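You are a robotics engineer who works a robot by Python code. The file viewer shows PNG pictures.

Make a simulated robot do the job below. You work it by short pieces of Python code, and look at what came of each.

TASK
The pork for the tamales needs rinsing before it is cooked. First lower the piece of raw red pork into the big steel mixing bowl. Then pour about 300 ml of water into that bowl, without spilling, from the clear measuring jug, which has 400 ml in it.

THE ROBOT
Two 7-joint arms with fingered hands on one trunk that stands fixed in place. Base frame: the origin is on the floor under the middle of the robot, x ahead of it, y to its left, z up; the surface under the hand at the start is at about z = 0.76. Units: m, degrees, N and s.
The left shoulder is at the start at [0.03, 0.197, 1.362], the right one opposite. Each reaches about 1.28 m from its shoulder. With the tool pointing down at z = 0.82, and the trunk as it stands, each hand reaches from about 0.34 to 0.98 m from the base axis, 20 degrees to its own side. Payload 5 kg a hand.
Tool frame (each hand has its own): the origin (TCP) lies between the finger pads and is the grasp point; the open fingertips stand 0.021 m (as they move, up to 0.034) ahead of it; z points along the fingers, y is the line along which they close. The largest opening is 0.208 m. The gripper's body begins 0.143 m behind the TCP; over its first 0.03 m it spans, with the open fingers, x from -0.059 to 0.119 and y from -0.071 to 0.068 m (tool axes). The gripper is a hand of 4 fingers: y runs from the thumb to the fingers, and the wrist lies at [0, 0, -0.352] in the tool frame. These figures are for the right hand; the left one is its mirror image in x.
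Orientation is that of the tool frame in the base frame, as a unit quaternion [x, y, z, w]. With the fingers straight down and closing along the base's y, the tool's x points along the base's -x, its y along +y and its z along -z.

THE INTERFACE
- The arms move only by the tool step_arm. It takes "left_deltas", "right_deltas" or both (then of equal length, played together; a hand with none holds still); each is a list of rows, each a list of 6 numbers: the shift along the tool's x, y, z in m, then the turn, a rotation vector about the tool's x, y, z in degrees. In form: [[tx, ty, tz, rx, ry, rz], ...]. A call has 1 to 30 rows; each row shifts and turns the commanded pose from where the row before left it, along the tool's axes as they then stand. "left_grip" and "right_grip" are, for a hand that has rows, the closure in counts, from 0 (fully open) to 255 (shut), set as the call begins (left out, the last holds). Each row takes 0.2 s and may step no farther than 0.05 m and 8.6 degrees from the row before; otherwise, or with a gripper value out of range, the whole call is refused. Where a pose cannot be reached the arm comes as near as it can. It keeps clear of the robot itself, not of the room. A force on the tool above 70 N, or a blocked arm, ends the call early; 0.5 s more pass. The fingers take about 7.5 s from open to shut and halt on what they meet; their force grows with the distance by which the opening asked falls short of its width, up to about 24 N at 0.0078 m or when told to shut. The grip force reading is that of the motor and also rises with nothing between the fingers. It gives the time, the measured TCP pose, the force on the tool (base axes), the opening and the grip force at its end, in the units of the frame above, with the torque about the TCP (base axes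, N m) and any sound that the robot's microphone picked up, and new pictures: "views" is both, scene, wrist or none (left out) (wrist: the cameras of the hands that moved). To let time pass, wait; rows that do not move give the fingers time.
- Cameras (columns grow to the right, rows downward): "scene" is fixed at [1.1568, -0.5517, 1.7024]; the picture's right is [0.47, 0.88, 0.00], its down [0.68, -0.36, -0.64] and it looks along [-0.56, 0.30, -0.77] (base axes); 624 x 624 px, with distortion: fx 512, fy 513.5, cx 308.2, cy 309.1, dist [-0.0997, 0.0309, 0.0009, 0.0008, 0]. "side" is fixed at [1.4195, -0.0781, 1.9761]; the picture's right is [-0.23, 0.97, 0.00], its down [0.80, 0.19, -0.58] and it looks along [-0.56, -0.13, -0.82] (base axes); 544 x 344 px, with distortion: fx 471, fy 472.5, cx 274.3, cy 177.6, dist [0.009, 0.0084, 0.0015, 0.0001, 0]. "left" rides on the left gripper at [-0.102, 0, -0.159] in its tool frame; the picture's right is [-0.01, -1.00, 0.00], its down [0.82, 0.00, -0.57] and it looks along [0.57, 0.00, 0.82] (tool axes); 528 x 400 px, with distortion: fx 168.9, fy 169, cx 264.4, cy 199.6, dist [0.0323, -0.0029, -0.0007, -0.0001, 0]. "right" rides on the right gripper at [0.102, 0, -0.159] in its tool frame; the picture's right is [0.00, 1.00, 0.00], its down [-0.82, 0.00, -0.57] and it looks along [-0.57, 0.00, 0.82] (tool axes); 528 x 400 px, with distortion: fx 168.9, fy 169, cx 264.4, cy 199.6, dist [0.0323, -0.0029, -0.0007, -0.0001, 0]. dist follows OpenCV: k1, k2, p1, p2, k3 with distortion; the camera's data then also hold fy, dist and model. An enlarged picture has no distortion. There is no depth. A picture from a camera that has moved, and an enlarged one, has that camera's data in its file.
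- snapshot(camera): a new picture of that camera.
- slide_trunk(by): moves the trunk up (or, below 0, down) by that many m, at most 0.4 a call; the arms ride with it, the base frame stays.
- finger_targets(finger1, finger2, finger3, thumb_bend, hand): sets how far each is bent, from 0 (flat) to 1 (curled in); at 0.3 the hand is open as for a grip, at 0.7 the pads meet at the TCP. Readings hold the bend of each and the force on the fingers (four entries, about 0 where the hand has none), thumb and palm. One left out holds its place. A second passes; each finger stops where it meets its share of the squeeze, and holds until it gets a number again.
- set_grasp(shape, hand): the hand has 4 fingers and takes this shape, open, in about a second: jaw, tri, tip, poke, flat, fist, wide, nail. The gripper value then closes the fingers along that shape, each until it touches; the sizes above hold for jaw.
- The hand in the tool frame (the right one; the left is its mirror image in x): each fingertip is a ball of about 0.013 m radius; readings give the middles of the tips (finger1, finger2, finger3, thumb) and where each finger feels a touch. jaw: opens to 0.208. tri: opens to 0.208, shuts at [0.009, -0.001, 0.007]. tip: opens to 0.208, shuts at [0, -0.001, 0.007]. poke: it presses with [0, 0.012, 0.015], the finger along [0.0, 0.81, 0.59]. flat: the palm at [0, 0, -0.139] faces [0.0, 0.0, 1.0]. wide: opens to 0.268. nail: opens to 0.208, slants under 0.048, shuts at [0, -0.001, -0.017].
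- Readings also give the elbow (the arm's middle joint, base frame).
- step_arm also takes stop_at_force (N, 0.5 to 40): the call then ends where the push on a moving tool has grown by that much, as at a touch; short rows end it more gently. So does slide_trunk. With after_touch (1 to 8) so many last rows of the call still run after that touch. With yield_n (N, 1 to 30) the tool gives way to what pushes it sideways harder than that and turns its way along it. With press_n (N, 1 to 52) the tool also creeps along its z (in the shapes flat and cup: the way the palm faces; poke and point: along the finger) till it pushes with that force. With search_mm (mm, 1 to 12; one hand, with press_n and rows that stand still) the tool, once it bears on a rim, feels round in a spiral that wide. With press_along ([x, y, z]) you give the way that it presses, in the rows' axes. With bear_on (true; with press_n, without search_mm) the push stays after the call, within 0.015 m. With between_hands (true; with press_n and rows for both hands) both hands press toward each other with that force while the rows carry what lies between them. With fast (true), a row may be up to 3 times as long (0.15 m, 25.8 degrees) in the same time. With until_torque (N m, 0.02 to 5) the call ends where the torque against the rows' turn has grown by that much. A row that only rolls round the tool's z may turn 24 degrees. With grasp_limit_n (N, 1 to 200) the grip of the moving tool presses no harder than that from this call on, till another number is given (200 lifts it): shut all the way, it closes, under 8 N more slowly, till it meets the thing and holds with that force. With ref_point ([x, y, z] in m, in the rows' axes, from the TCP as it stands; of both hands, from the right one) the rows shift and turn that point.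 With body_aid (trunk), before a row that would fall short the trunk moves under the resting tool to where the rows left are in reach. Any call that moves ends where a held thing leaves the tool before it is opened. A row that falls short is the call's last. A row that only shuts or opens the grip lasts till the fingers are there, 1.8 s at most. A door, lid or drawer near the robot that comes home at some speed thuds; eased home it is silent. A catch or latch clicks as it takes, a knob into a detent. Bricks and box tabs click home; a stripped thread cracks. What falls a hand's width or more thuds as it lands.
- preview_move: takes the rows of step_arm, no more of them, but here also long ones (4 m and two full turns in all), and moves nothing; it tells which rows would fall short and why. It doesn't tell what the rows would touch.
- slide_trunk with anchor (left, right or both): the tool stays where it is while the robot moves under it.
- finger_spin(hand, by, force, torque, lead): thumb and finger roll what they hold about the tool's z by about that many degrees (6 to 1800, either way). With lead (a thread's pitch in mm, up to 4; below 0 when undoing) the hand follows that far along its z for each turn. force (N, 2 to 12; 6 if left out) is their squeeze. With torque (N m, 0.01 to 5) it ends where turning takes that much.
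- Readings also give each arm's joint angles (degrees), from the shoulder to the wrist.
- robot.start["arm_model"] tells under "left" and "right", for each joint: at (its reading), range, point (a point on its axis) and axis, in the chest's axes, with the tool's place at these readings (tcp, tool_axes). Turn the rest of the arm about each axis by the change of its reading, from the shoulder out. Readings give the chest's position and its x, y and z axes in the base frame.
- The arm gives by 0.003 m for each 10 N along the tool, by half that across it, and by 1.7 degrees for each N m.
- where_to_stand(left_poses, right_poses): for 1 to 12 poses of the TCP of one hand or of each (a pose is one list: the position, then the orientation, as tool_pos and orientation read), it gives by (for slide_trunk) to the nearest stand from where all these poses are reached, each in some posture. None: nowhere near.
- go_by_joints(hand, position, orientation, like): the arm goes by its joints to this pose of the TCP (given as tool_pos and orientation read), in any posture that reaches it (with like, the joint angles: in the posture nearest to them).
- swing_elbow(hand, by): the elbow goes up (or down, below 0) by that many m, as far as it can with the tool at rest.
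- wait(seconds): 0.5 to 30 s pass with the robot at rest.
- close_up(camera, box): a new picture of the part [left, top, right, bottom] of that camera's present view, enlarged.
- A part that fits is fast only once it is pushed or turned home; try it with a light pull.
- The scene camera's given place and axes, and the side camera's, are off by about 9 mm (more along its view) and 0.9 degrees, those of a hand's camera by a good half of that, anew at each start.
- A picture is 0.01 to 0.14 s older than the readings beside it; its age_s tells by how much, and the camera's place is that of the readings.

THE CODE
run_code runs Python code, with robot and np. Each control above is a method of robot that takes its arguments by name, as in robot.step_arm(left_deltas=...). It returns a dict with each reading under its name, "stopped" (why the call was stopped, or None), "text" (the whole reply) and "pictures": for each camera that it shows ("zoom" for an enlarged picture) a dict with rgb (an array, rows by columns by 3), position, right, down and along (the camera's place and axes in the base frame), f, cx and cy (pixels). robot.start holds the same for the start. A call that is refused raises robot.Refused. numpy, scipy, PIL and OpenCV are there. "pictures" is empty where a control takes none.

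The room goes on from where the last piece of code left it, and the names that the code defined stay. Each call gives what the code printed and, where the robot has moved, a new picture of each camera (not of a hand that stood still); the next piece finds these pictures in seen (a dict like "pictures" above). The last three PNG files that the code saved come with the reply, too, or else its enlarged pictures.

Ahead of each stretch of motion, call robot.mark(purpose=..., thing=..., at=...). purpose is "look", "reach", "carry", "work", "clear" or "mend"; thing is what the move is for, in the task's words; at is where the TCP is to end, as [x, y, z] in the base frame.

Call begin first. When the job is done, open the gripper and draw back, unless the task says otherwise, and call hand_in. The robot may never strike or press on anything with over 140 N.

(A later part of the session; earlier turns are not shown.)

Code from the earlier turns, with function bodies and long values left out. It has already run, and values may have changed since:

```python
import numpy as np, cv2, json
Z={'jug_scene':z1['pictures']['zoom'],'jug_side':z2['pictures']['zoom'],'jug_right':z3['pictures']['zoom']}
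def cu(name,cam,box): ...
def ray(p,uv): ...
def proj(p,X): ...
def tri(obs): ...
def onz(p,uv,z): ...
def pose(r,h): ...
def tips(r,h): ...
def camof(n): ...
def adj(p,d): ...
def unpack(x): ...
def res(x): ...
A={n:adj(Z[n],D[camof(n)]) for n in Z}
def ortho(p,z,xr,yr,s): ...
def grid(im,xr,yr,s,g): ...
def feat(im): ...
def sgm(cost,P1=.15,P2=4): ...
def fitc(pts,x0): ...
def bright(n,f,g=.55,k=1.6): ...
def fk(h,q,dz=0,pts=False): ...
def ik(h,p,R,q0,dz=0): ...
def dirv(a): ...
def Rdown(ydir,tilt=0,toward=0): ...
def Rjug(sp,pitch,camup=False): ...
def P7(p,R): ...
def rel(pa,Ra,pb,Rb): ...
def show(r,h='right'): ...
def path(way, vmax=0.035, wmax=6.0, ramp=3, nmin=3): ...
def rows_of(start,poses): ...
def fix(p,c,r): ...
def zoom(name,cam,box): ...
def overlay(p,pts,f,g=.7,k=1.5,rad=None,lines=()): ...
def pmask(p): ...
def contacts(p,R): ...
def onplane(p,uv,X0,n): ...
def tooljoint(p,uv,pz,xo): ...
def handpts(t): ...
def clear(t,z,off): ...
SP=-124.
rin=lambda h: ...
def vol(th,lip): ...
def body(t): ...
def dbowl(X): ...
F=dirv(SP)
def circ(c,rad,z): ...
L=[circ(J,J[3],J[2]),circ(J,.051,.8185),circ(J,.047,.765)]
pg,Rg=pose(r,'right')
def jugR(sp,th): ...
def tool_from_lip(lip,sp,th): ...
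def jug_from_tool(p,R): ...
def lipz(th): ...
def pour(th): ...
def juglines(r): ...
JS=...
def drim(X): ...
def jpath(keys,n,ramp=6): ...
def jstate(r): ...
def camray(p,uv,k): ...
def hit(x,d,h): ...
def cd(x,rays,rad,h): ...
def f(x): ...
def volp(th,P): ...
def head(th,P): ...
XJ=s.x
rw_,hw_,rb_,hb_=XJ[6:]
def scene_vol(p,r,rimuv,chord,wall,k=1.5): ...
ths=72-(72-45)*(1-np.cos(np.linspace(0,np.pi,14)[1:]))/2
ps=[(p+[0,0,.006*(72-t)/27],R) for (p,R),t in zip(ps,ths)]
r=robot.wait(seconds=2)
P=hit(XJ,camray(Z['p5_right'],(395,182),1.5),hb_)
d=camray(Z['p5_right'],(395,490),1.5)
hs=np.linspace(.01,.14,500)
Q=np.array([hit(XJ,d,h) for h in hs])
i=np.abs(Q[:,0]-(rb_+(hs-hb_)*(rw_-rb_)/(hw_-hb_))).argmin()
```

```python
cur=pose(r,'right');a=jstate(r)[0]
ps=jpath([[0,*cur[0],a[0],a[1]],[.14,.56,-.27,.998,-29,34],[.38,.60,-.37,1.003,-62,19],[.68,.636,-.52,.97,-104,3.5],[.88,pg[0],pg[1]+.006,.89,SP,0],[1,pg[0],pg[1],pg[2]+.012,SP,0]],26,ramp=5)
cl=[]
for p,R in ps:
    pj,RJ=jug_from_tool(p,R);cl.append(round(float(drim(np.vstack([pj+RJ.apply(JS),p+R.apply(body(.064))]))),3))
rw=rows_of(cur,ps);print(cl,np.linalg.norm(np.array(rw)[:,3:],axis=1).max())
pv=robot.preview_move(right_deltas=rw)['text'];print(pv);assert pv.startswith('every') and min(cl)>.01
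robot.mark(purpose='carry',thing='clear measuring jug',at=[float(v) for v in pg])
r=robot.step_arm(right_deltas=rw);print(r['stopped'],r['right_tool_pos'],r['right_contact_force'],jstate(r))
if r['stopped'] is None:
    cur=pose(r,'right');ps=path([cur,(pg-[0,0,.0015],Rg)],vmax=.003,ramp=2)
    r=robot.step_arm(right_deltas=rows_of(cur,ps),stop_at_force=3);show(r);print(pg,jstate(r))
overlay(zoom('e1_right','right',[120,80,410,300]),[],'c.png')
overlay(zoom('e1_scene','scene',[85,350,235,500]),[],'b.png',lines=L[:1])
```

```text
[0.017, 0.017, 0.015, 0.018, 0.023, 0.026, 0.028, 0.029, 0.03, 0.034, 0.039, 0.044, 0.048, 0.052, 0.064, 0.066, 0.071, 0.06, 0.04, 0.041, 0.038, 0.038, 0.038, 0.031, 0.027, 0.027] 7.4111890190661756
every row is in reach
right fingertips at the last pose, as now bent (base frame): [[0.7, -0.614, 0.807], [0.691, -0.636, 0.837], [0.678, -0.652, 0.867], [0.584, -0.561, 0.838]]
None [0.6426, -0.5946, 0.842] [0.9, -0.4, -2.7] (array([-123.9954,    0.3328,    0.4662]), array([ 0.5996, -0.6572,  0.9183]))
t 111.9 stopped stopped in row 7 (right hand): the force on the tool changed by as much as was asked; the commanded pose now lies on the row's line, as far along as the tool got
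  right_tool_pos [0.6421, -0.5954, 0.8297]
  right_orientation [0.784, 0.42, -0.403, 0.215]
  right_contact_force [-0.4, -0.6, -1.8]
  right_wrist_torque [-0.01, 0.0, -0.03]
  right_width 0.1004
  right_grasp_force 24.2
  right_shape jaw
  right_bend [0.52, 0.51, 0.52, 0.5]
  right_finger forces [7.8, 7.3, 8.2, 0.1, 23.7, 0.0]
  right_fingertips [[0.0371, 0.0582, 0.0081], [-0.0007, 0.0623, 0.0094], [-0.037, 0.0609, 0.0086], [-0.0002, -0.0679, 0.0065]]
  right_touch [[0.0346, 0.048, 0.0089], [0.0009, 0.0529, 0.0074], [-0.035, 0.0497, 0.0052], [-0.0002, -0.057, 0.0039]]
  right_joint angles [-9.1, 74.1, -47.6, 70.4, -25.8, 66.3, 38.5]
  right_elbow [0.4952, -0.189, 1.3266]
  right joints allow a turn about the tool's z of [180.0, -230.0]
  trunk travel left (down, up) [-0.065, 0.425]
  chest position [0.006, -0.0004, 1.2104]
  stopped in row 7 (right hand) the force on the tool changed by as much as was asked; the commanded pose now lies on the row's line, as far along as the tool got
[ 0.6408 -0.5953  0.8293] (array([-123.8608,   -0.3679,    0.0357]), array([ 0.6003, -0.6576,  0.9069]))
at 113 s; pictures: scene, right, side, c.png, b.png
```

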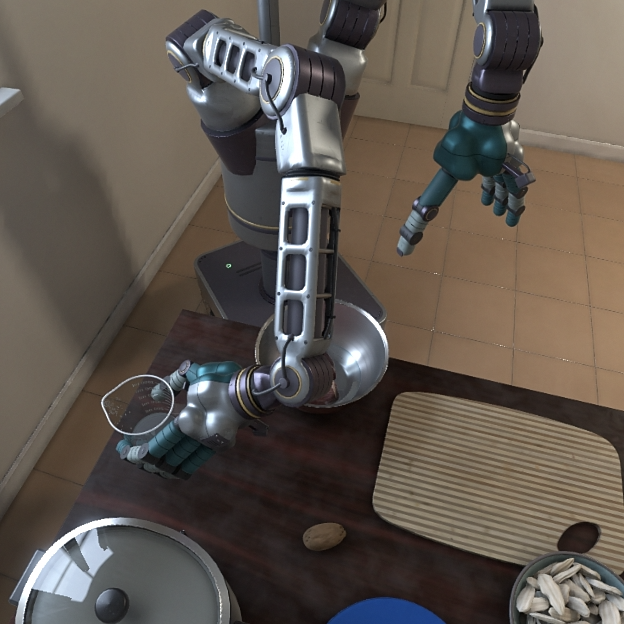

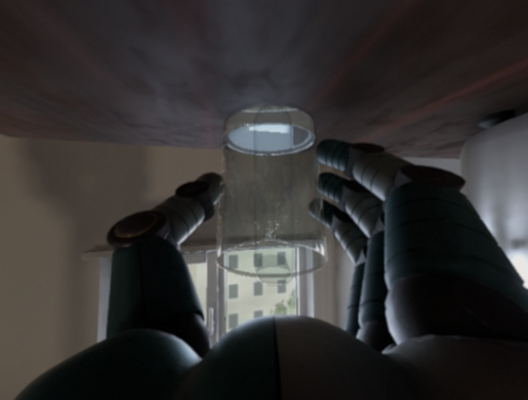

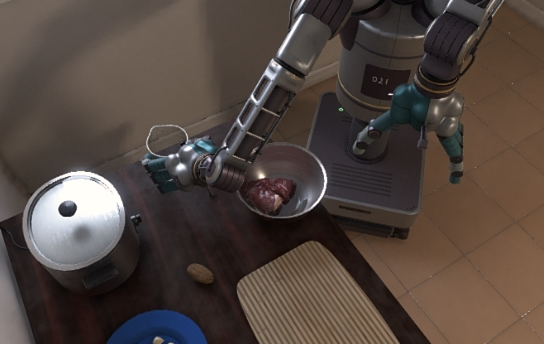

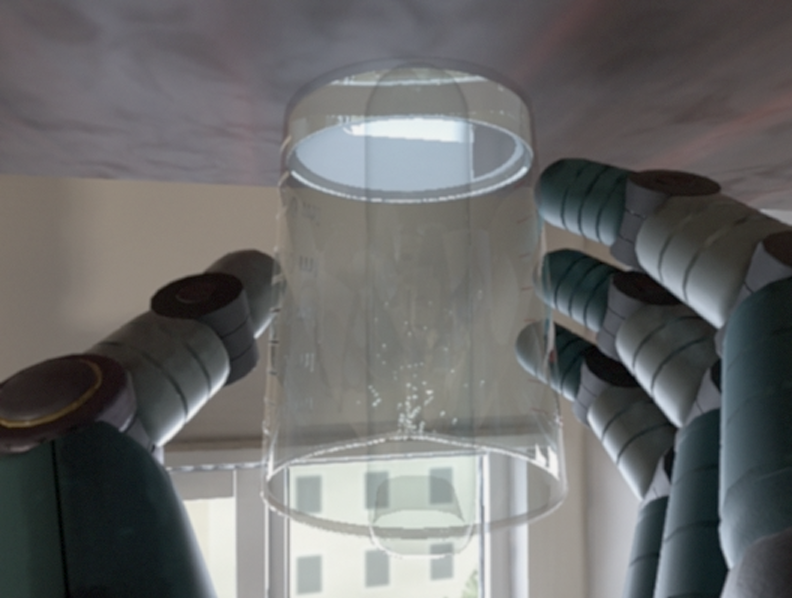

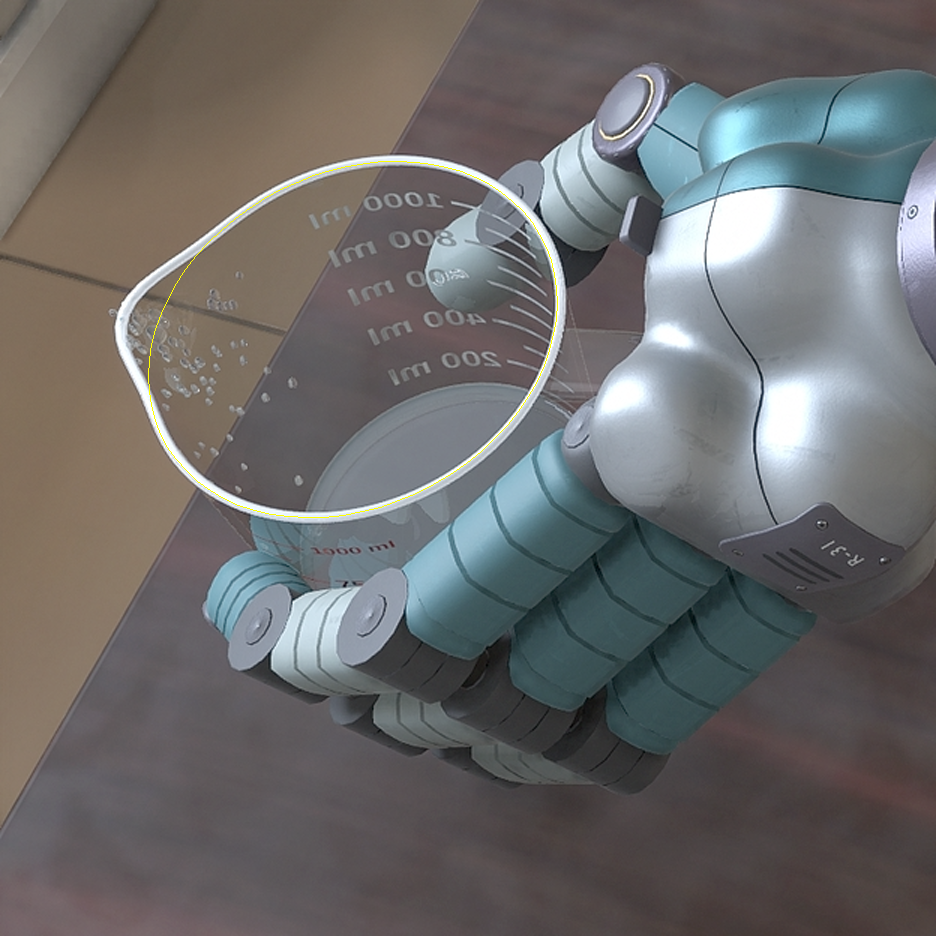

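```python
end=(np.array([.69,-.52,1.05]),Rjug(SP,52))
robot.mark(purpose='clear',thing='clear measuring jug',at=[float(v) for v in end[0]])
r=robot.step_arm(right_deltas=[[0]*6],right_grip=80);print(r['stopped'],r['right_width'],r['right_finger forces'])
cur=pose(r,'right')
if r['right_width']>.13 and max(r['right_finger forces'])<.6:
    ps=path([cur,(cur[0]-.05*F+[0,0,.05],Rjug(SP,40)),end],vmax=.028,ramp=4);rw=rows_of(cur,ps)
    print([round(float(dbowl(p+R.apply(body(.11)))),3) for p,R in ps]);pv=robot.preview_move(right_deltas=rw)['text'];print(pv)
    assert pv.startswith('every')
    r=robot.step_arm(right_deltas=rw,right_grip=0);show(r)
overlay(zoom('e2_scene','scene',[90,355,220,485]),[],'b.png',lines=L[:1])
overlay(zoom('e3_scene','scene',[225,265,425,465]),[],'a.png')
overlay(zoom('e3_side','side',[200,125,360,235]),[],'c.png')
```

```text
None 0.1386 [0.0, 0.0, 0.1, 0.0, 0.1, 0.0]
[0.022, 0.019, 0.026, 0.026, 0.032, 0.045, 0.072, 0.103, 0.135, 0.155, 0.168, 0.176, 0.179]
every row is in reach
right fingertips at the last pose, as now bent (base frame): [[0.773, -0.546, 1.021], [0.756, -0.571, 1.043], [0.74, -0.595, 1.066], [0.615, -0.474, 1.045]]
t 118.0 stopped None
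  right_tool_pos [0.6911, -0.5193, 1.0502]
  right_orientation [0.835, 0.443, -0.287, 0.154]
  right_contact_force [0.1, 0.1, -0.3]
  right_wrist_torque [-0.02, -0.02, -0.05]
  right_width 0.2075
  right_grasp_force 0.1
  right_shape jaw
  right_bend [0.3, 0.3, 0.3, 0.3]
  right_finger forces [0.0, 0.0, 0.0, 0.0, 0.1, 0.0]
  right_fingertips [[0.0366, 0.1163, 0.0082], [0.0003, 0.1169, 0.0089], [-0.0364, 0.1173, 0.0092], [-0.0001, -0.12, 0.0048]]
  right_joint angles [-17.2, 51.4, -44.8, 71.7, -22.2, 76.2, 28.1]
  right_elbow [0.4127, -0.2083, 1.5023]
  right joints allow a turn about the tool's z of [190.0, -220.0]
  trunk travel left (down, up) [-0.065, 0.425]
  chest position [0.0058, -0.0003, 1.2104]
at 120 s; pictures: scene, right, side, b.png, a.png, c.png
```

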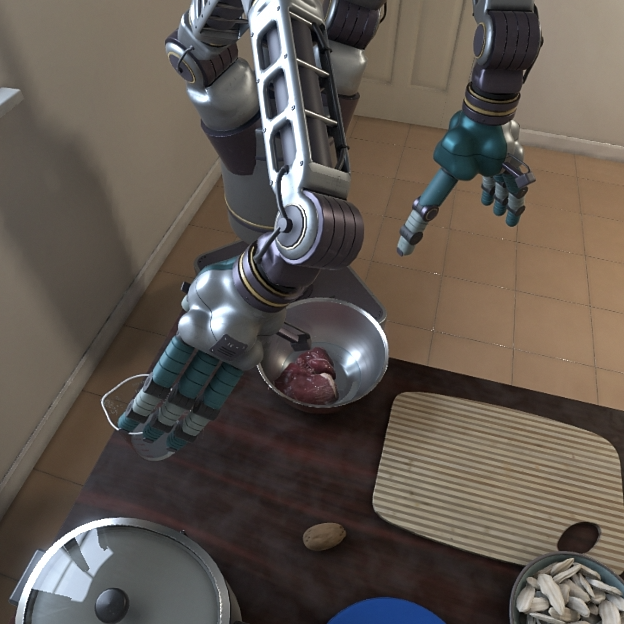

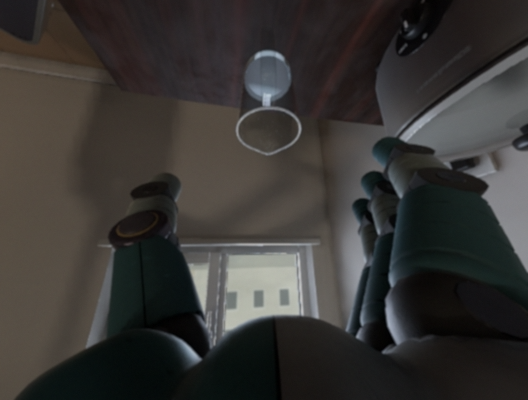

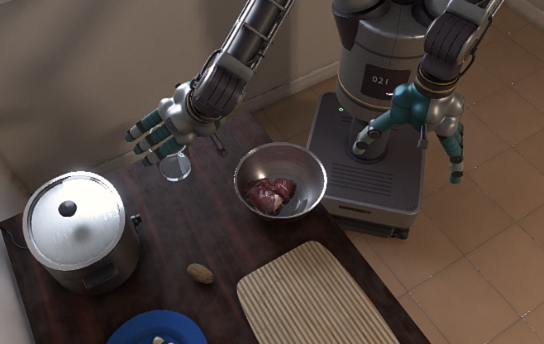

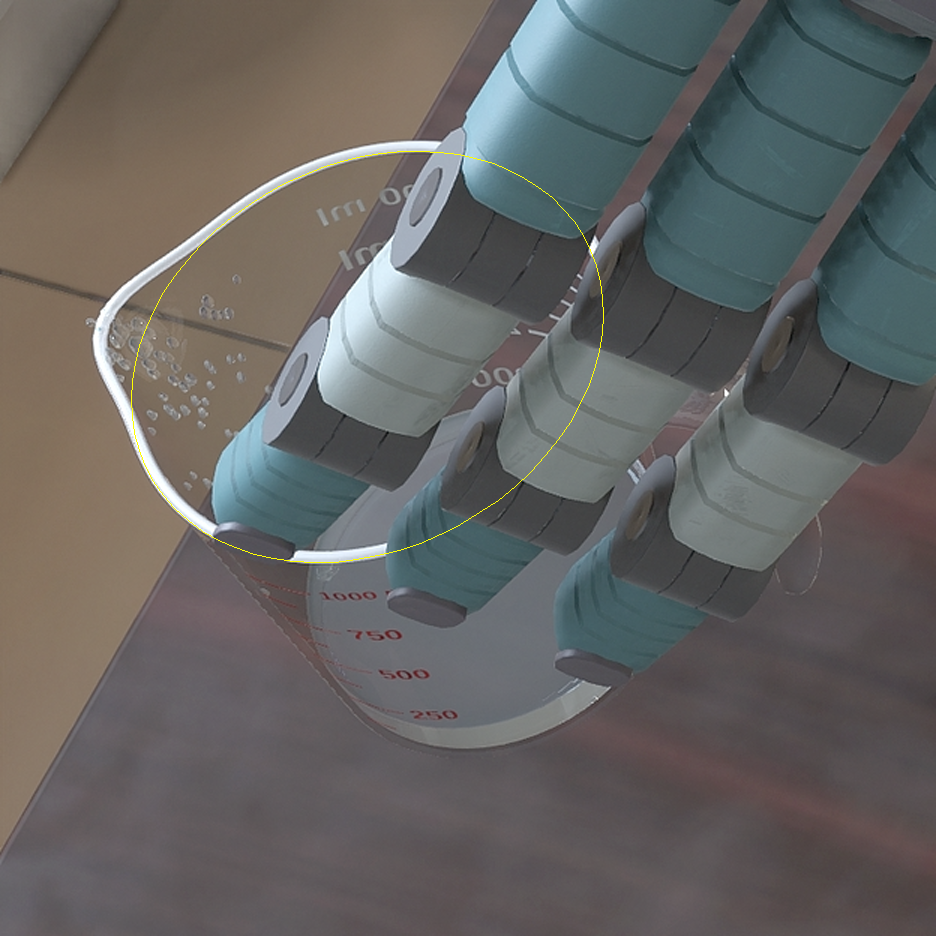

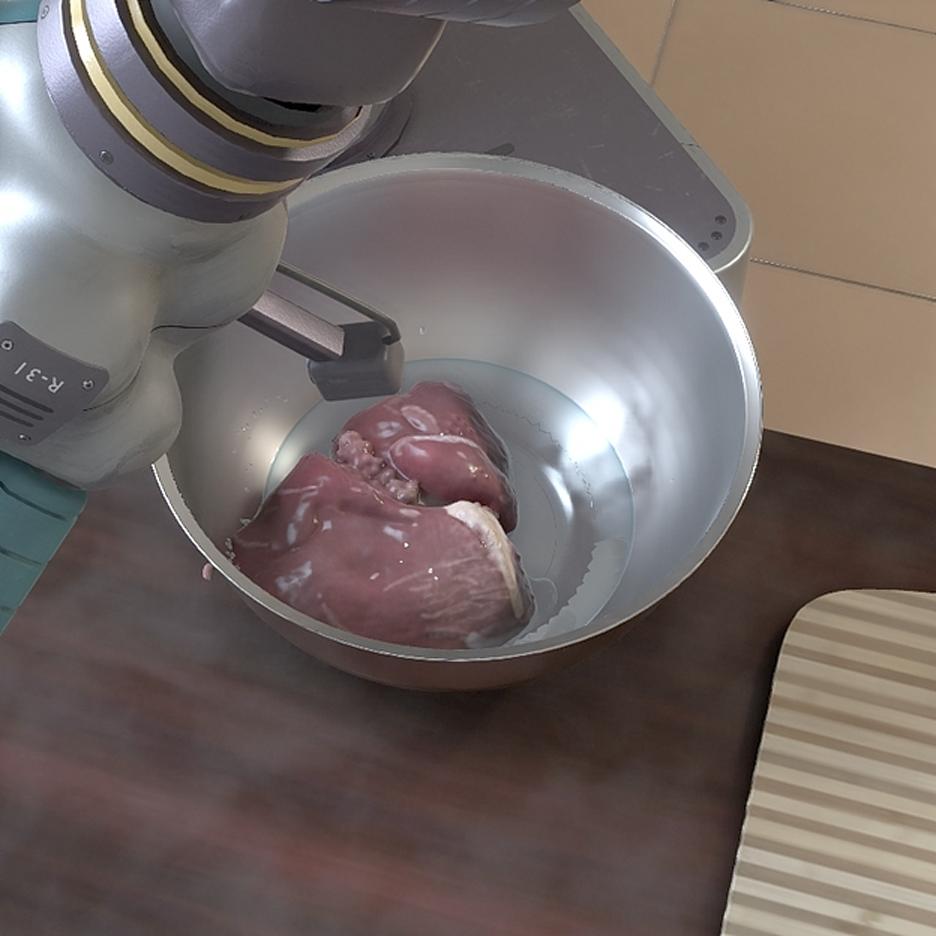

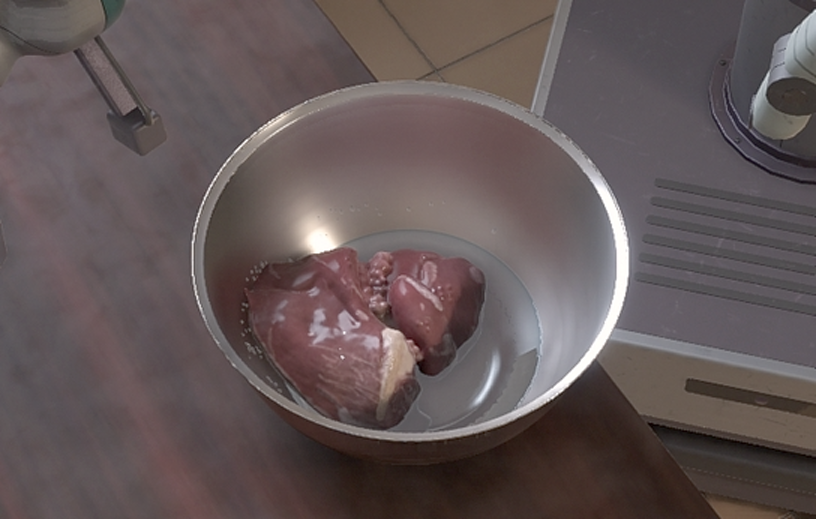

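Request:
hand_in()

```text
Handed in.
```

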